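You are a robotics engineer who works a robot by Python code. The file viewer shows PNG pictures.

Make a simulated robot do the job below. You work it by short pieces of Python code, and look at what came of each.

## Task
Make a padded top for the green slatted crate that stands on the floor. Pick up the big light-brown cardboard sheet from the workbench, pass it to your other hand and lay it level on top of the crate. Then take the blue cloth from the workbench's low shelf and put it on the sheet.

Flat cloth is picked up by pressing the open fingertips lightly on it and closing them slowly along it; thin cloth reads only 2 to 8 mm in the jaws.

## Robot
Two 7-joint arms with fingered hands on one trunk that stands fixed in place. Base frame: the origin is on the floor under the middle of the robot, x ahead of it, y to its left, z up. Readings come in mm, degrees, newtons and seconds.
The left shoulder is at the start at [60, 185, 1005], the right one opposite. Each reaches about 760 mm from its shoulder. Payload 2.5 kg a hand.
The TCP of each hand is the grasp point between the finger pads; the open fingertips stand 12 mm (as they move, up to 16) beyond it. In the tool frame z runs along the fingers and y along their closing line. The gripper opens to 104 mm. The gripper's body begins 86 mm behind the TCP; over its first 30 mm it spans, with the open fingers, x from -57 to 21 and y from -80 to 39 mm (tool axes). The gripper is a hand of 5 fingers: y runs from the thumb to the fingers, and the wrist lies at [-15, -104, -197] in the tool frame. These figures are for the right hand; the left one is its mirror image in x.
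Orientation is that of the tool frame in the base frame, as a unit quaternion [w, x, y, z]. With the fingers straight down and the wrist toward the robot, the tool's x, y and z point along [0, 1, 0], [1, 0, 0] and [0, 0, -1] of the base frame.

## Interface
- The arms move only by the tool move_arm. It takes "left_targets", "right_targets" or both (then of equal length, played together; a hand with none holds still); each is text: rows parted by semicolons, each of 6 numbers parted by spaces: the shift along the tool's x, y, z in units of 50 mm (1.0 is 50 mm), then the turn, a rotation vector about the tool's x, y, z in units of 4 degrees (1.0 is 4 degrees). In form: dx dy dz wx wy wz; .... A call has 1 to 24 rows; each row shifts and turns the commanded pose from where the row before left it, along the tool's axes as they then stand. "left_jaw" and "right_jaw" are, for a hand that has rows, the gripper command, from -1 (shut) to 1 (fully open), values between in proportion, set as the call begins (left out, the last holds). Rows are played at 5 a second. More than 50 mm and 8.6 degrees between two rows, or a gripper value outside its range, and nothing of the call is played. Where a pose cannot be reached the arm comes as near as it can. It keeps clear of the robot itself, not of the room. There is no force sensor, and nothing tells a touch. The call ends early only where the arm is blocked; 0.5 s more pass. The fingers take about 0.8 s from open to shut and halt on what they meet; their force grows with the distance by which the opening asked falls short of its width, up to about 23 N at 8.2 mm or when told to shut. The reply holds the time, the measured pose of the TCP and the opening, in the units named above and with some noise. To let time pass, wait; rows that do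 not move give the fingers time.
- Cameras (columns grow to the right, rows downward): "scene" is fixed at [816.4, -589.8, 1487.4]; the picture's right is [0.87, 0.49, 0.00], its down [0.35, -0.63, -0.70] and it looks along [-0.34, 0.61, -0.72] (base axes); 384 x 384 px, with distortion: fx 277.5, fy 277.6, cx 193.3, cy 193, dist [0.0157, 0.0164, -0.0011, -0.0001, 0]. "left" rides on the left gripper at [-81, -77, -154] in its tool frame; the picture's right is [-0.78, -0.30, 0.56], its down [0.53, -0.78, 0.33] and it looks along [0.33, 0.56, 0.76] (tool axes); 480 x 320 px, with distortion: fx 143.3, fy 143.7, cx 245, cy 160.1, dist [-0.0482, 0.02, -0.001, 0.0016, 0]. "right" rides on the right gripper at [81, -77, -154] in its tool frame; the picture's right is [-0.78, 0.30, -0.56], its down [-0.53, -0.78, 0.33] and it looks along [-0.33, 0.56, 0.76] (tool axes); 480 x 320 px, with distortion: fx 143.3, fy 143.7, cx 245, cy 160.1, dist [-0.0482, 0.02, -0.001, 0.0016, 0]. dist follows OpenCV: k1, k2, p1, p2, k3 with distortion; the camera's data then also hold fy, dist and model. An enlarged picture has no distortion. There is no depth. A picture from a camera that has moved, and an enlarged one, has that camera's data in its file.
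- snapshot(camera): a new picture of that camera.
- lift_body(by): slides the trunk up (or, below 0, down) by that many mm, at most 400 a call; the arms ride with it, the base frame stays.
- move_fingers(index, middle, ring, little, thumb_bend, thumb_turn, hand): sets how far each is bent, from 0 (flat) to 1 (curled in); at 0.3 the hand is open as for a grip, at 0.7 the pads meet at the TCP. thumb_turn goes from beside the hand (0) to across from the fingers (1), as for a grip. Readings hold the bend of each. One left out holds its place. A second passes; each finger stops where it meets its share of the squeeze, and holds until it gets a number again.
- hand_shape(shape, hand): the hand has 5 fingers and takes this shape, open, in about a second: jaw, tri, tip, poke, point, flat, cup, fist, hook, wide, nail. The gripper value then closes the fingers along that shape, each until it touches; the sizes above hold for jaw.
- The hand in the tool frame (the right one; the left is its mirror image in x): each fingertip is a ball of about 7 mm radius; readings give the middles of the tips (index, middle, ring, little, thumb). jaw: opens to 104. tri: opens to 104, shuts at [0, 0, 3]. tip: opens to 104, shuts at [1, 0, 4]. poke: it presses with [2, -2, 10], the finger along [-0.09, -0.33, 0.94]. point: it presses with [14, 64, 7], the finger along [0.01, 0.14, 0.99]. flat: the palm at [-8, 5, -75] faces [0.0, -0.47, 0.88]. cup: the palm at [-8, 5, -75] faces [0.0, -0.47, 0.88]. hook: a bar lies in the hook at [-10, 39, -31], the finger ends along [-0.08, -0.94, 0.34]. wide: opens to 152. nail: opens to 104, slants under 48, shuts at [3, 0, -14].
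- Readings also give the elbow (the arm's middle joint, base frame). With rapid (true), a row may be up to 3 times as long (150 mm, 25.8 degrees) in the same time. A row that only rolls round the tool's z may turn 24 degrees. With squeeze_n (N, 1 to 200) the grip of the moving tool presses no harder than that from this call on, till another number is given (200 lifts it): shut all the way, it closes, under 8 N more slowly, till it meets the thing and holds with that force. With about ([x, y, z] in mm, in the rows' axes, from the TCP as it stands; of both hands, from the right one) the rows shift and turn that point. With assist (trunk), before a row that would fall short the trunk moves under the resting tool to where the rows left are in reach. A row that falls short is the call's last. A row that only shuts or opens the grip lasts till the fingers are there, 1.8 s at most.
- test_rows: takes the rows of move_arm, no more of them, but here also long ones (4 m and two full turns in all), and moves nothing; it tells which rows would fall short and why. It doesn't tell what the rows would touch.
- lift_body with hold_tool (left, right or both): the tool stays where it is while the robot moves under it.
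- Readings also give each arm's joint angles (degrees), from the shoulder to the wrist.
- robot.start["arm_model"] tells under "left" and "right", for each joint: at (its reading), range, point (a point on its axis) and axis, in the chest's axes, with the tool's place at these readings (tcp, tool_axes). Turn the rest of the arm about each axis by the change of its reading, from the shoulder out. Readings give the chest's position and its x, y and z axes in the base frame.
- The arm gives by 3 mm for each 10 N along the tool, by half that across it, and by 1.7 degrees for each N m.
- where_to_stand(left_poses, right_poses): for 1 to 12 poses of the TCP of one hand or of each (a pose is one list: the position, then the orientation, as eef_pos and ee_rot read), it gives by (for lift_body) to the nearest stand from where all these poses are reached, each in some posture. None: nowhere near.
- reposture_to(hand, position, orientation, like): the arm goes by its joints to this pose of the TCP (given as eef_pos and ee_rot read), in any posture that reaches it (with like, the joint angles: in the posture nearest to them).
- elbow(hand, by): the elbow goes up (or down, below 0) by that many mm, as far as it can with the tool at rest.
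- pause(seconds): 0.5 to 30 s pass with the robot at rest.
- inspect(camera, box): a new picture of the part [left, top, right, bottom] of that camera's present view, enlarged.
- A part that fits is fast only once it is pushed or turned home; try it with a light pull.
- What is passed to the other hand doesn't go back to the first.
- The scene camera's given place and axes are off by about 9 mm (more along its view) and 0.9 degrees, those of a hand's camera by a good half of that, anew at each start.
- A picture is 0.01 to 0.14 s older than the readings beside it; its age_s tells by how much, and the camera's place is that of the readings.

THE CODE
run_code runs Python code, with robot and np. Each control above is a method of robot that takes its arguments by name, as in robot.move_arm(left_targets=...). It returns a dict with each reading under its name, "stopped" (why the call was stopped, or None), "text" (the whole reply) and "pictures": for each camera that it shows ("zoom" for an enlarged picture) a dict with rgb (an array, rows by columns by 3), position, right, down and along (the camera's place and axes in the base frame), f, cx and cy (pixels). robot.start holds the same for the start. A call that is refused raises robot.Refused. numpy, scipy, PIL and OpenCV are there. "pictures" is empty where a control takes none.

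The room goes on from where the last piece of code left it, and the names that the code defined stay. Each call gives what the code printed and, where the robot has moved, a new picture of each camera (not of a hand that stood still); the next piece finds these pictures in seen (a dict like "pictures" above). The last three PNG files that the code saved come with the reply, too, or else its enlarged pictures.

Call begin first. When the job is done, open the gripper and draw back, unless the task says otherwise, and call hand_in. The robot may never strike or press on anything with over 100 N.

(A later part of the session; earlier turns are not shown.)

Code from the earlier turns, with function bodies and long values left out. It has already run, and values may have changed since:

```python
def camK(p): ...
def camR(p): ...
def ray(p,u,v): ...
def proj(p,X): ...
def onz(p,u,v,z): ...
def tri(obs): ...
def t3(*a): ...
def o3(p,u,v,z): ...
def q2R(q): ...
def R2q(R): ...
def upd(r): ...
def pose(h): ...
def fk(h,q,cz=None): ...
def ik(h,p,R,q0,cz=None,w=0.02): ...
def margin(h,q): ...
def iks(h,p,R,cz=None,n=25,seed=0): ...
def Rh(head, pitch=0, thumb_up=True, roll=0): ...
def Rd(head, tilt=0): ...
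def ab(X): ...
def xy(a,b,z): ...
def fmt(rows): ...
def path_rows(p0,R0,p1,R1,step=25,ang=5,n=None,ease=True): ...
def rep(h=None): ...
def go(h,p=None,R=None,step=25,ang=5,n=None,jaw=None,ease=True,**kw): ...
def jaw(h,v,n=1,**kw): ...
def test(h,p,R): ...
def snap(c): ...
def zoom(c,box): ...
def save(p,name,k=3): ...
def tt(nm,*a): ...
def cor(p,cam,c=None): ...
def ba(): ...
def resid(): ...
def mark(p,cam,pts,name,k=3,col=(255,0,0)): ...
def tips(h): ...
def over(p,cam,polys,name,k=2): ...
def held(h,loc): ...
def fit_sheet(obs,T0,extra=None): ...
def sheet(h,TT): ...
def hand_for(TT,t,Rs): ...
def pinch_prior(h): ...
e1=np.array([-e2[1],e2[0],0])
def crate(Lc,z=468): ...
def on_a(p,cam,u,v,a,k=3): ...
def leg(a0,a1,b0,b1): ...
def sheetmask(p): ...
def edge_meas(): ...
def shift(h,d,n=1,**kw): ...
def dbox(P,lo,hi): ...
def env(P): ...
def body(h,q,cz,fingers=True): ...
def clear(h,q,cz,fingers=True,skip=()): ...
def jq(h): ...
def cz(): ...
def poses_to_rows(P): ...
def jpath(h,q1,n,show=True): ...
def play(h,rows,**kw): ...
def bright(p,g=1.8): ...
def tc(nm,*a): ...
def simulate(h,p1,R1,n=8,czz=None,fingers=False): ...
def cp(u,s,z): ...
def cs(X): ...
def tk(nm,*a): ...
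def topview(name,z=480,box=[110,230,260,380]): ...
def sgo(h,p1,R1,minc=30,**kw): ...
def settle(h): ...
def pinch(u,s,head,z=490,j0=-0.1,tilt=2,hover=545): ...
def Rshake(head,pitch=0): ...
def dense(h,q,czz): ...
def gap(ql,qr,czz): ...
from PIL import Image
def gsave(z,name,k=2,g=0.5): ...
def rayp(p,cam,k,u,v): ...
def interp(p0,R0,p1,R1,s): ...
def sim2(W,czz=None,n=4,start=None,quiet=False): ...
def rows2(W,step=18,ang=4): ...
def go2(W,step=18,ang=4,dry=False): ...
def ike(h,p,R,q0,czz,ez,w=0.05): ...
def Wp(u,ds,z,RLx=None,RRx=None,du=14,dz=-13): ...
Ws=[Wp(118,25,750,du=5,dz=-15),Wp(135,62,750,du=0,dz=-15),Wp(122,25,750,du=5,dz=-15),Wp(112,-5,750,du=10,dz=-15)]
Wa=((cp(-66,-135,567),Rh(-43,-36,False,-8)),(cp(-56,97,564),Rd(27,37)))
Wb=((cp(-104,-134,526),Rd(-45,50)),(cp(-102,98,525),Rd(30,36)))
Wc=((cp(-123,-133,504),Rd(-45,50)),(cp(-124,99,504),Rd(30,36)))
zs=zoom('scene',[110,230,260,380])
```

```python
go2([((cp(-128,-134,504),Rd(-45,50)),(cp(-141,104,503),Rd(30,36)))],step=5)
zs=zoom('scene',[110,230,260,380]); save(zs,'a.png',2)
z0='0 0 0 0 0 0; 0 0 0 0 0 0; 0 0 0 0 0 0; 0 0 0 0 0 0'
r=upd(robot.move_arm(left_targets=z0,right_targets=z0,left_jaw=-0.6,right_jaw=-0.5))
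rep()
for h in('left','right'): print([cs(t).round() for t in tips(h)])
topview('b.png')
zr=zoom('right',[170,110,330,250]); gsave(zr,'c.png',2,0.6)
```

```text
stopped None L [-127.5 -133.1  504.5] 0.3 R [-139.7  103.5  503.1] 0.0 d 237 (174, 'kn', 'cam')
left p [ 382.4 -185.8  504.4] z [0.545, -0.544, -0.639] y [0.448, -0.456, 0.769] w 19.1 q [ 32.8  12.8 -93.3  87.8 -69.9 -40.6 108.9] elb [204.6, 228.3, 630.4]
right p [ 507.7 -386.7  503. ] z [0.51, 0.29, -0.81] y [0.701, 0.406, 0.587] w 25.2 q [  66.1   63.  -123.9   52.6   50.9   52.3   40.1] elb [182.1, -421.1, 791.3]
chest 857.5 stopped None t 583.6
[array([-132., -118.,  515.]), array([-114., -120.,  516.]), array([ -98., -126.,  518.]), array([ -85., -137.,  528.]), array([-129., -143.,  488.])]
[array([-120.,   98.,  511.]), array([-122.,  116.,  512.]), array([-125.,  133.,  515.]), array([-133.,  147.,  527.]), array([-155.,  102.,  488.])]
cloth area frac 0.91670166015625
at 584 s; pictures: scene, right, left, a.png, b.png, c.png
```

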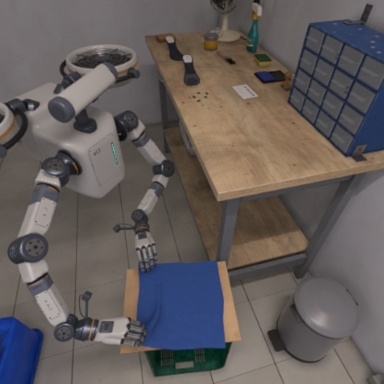

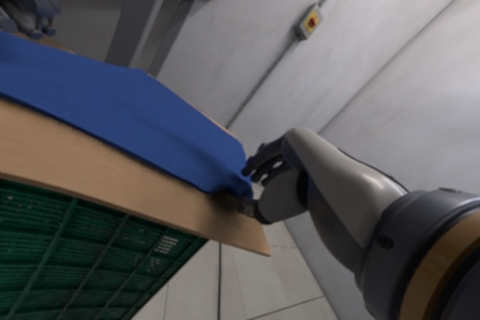

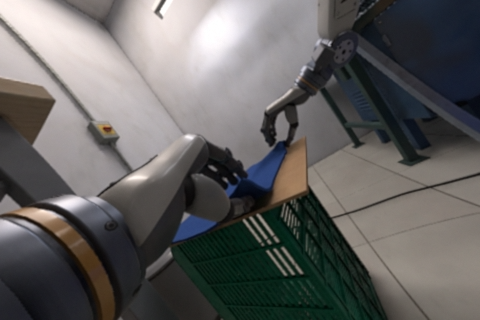

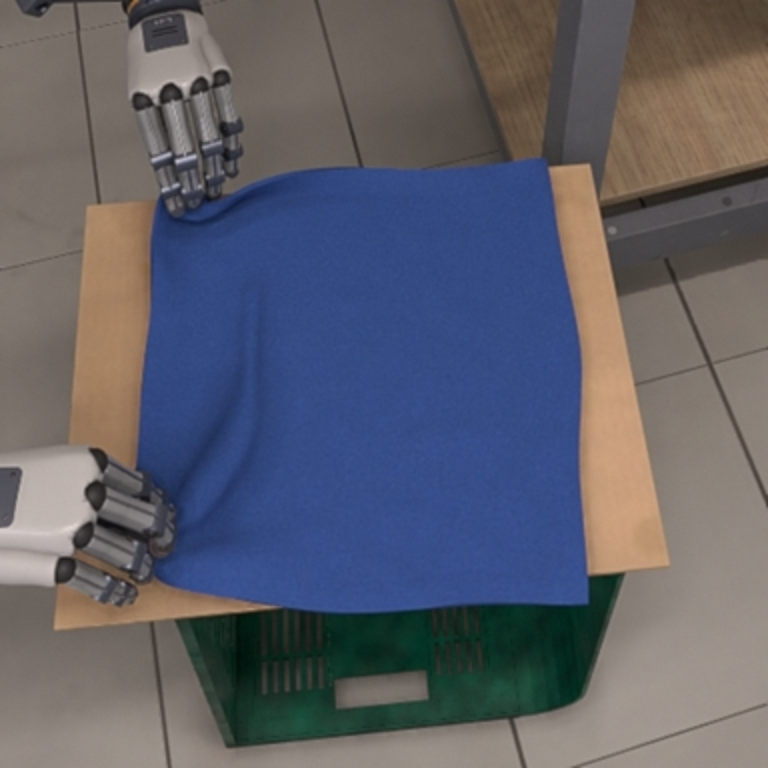

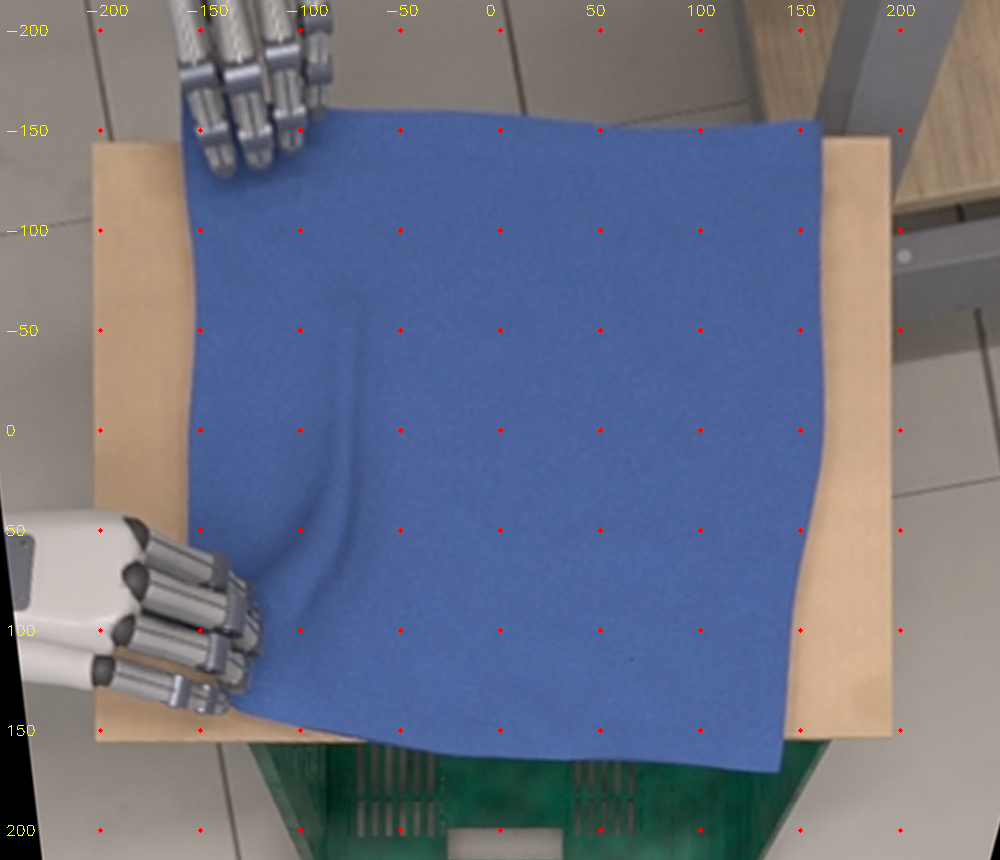

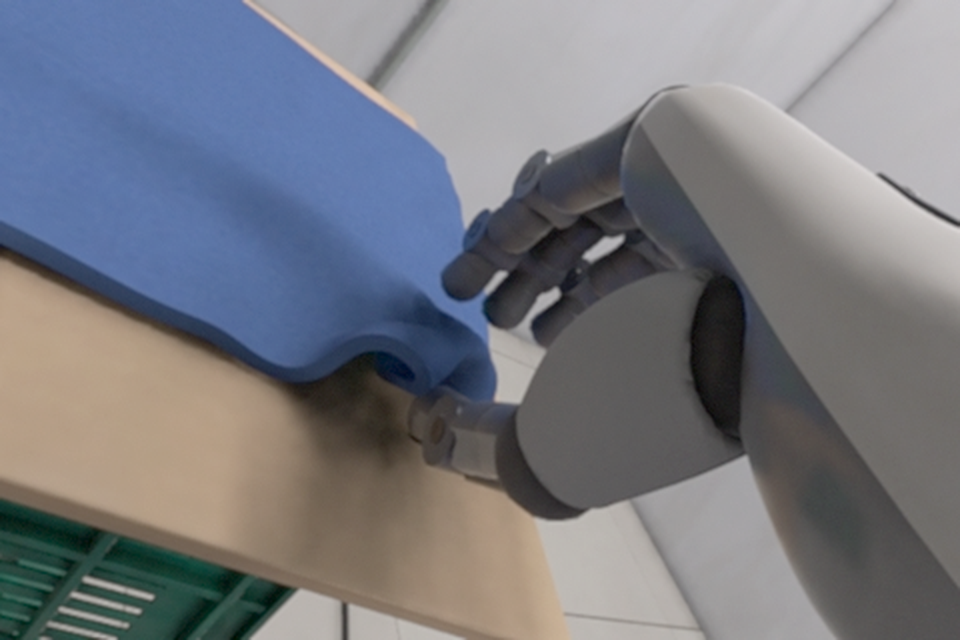

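```python
pL,RL=pose('left');pR,RR=pose('right')
dl=np.array([-np.cos(np.radians(-50)),-np.sin(np.radians(-50)),0]);dr=-np.r_[e1[:2],0]
W1=((pL+dl*25+[0,0,3],RL),(pR+dr*15+[0,0,8],RR))
W2=((pL+dl*60+[0,0,4],RL),(pR+dr*35+[0,0,35],RR))
W3=((pL+dl*75+[0,0,60],RL),(pR+dr*40+[0,0,100],RR))
_=sim2([W1,W2,W3])
go2([W1,W2,W3],step=10)
rep()
zs=zoom('scene',[110,230,260,380]); save(zs,'a.png',2)
topview('b.png')
zr=zoom('right',[60,150,280,320]); gsave(zr,'c.png',2,0.6)
```

```text
left [-130. -158.  507.] (45, 'sheet', 'th') err 0.0 m 37 [ 32.  17. -94.  94. -70. -42. 107.]
   right [-155.  103.  511.] (35, 'sheet', 'th') err 0.0 m 22 [  68.   66. -125.   55.   49.   53.   40.]
gap (181, 'kn', 'cam') dist 263
   left [-133. -193.  508.] (69, 'sheet', 'th') err 0.0 m 42 [ 30.  23. -96. 100. -73. -44. 107.]
   right [-175.  103.  538.] (50, 'sheet', 'th') err 0.0 m 21 [  74.   73. -126.   63.   44.   51.   42.]
gap (212, 'kn', 'cam') dist 301
   left [-134. -208.  564.] (76, 'drawer', 'upper') err 0.0 m 28 [ 33.  28. -95. 116. -60. -47.  93.]
   right [-180.  103.  603.] (90, 'sheet', 'th') err 0.0 m 21 [  89.   84. -125.   74.   24.   42.   57.]
gap (222, 'cam', 'upper') dist 317
stopped None L [-134.2 -208.4  566.9] 19.1 R [-178.2  103.8  601.7] 25.2 d 317 (220, 'cam', 'upper')
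left p [ 333.7 -128.   566.9] z [0.546, -0.541, -0.64] y [0.449, -0.456, 0.769] w 19.1 q [ 31.5  28.3 -93.8 116.1 -60.1 -46.6  92.3] elb [188.4, 297.8, 644.5]
right p [ 476.3 -409.2  601.7] z [0.512, 0.289, -0.809] y [0.7, 0.405, 0.588] w 25.2 q [  87.8   84.2 -123.8   73.8   23.9   42.5   57.1] elb [103.6, -452.4, 843.5]
chest 857.8 stopped None t 586.8
cloth area frac 0.95093994140625
at 587 s; pictures: scene, right, left, a.png, b.png, c.png
```

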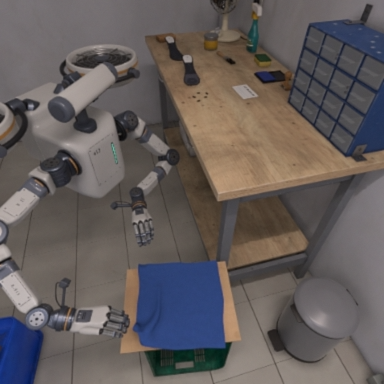

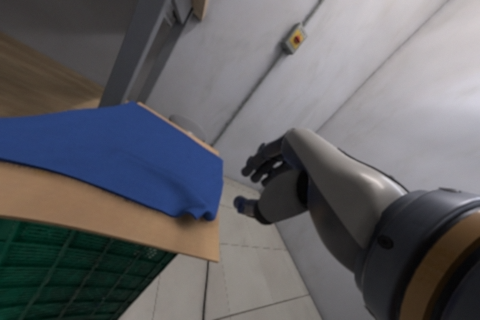

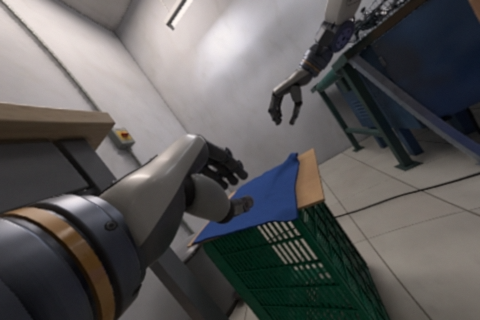

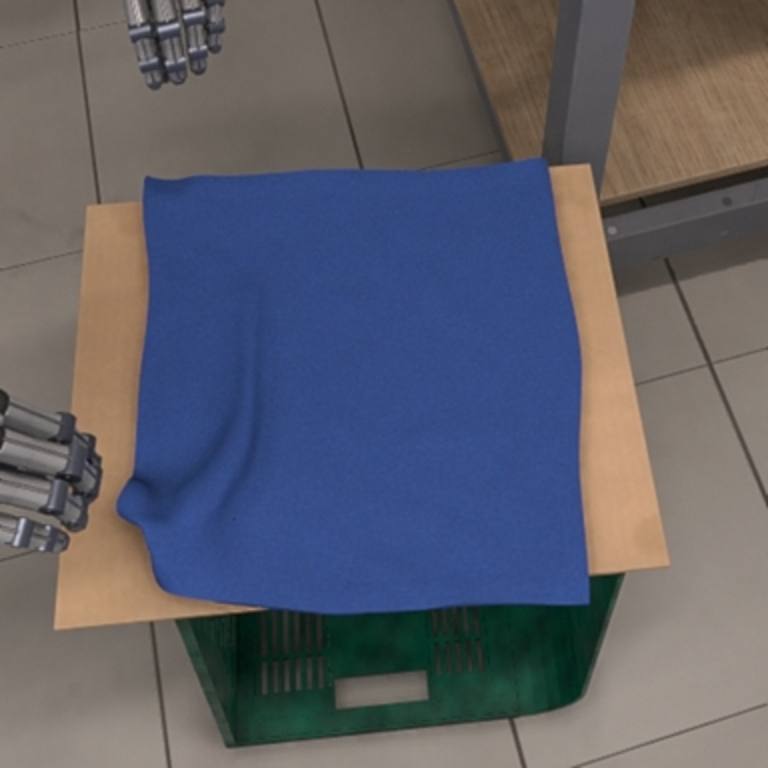

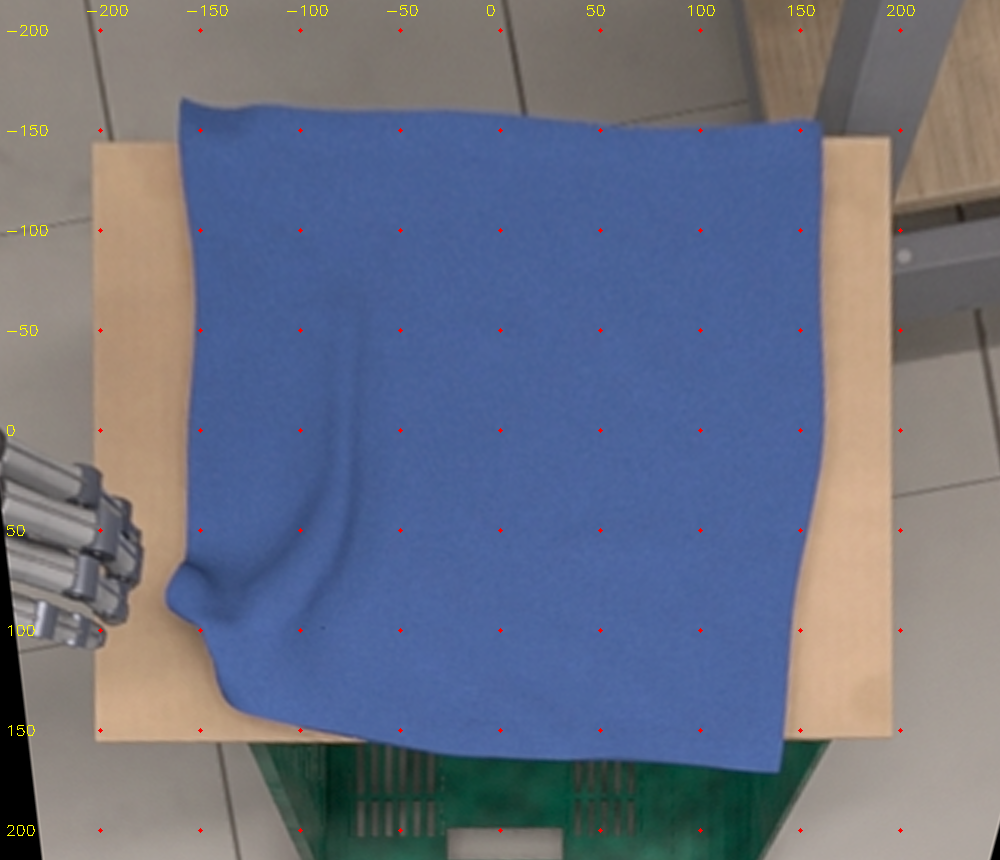

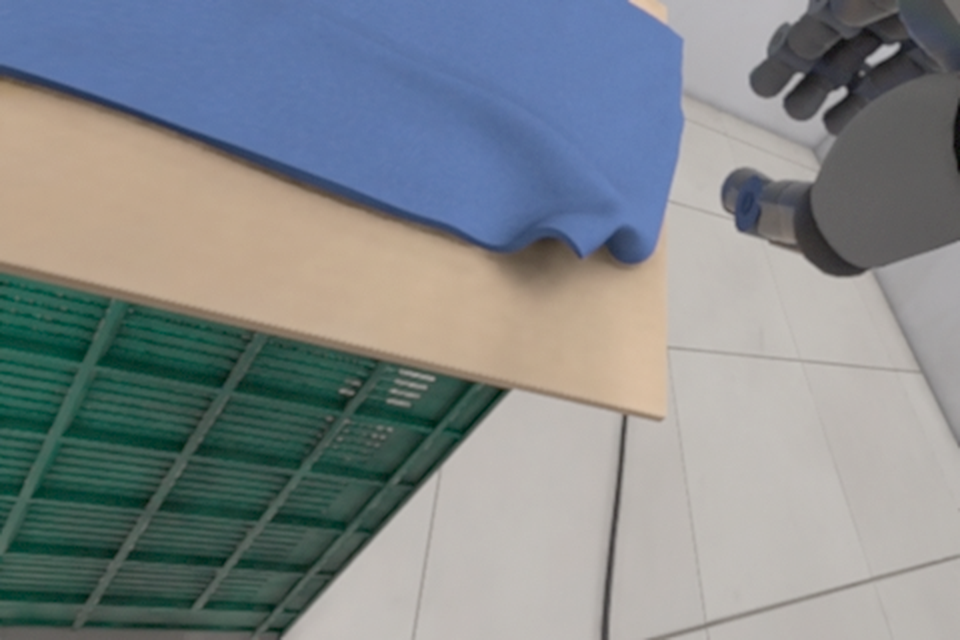

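```python
r=upd(robot.elbow(hand='left',by=-45)); print(r['stopped'])
pL,RL=pose('left');pR,RR=pose('right')
sgo('right',pR+np.array([-60,-50,130]),Rd(10,45),jaw=1)
sgo('left',pL+np.array([-25,55,40]),Rd(-45,45),jaw=1)
r=upd(robot.pause(seconds=2))
rep()
ps=snap('scene')
a=robot.start['pictures']['scene']['rgb'];b=ps['rgb']
Image.fromarray(np.hstack([a,b]).astype('uint8')).resize((1536,768),Image.LANCZOS).save('a.png')
topview('b.png')
zl=snap('left'); gsave(zl,'c.png',2,0.6)
```

```text
None
right at [-257.6  110.2  733.7] w 103.1 q [  87.1  114.8 -100.1  102.6    7.8   22.1   76.5] (277, 'sheet', 'th')
left at [-124.8 -266.4  604.2] w 97.9 q [  9.9  38.7 -69.6 135.7 -38.3 -37.2  60.2] (105, 'drawer', 'upper')
left p [308.4 -75.3 604. ] z [0.496, -0.505, -0.706] y [0.499, -0.5, 0.708] w 97.9 q [  9.9  38.6 -69.6 135.6 -38.4 -37.2  60.2] elb [103.5, 339.3, 640.1]
right p [ 415.1 -459.7  733.4] z [0.692, 0.122, -0.711] y [0.701, 0.122, 0.703] w 103.1 q [  87.1  114.7 -100.2  102.5    7.9   22.1   76.4] elb [-34.5, -438.6, 860.5]
chest 857.6 stopped None t 593.3
cloth area frac 0.950556640625
at 596 s; pictures: scene, right, left, a.png, b.png, c.png
```

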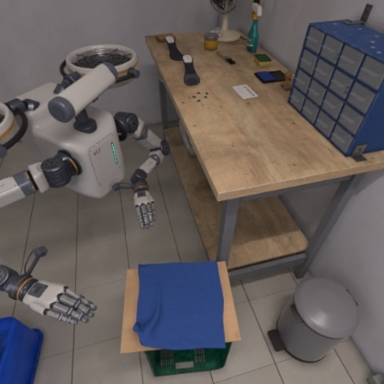

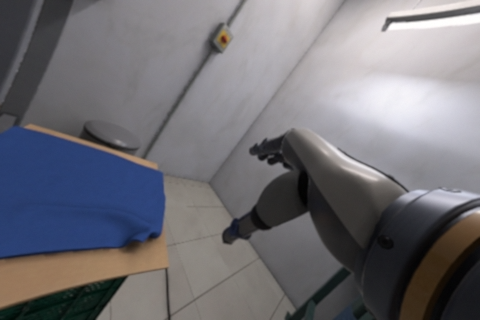

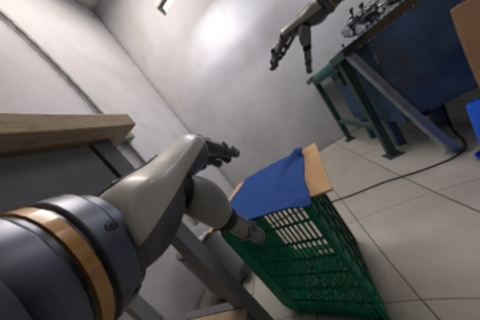

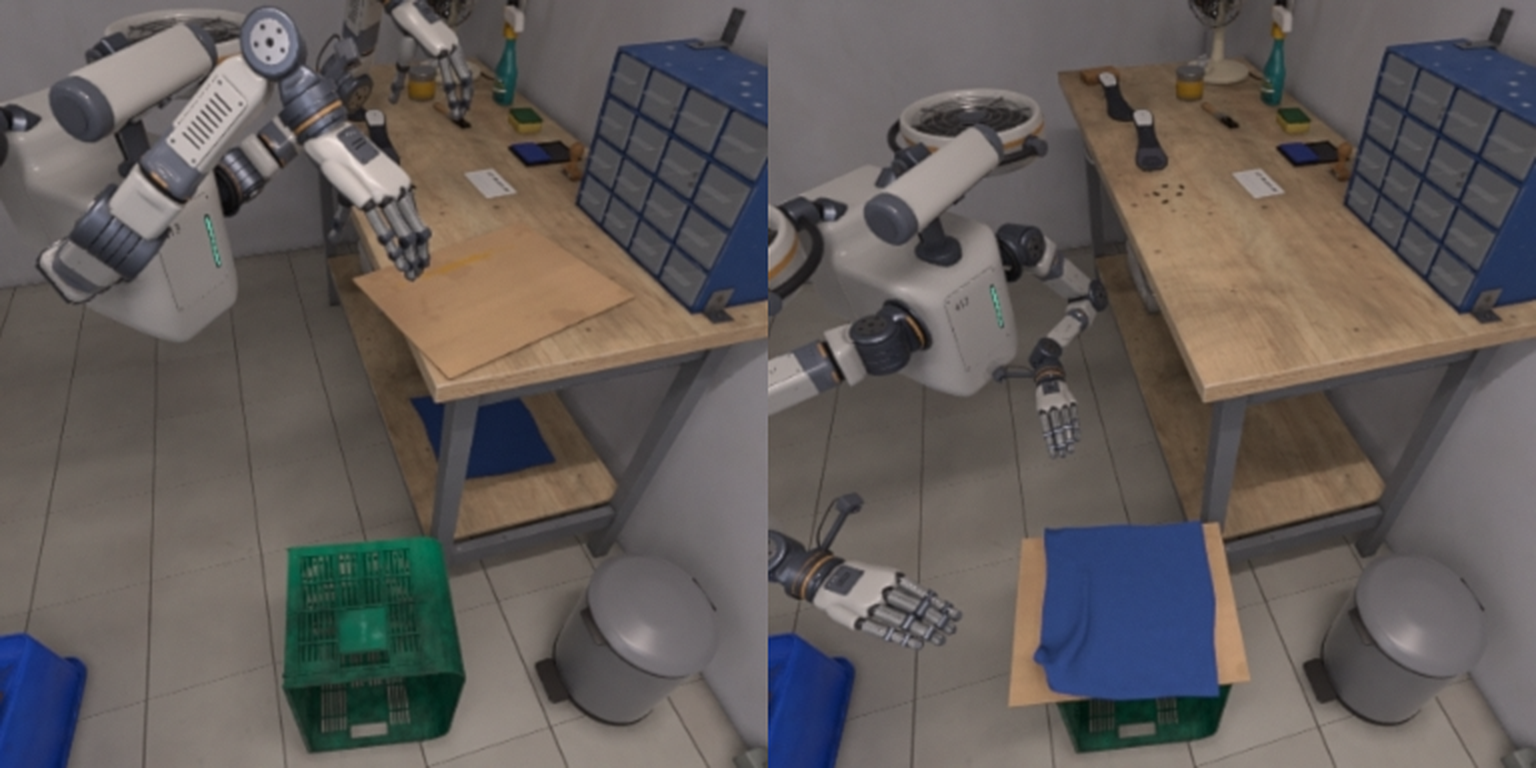

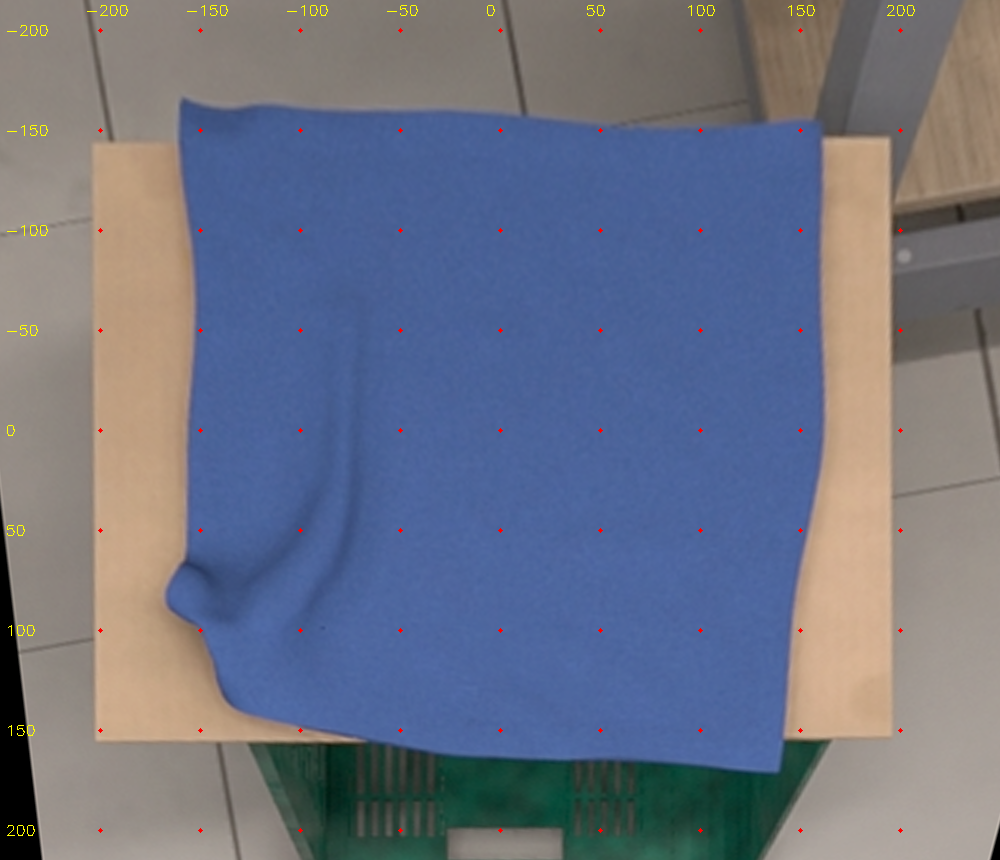

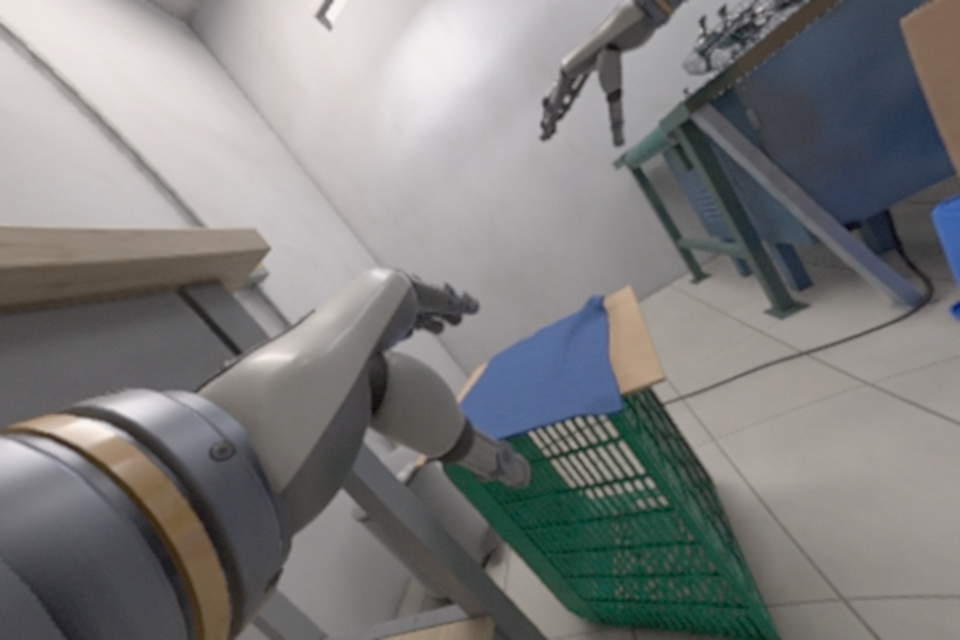

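Request:
hand_in()

```text
Handed in.
```

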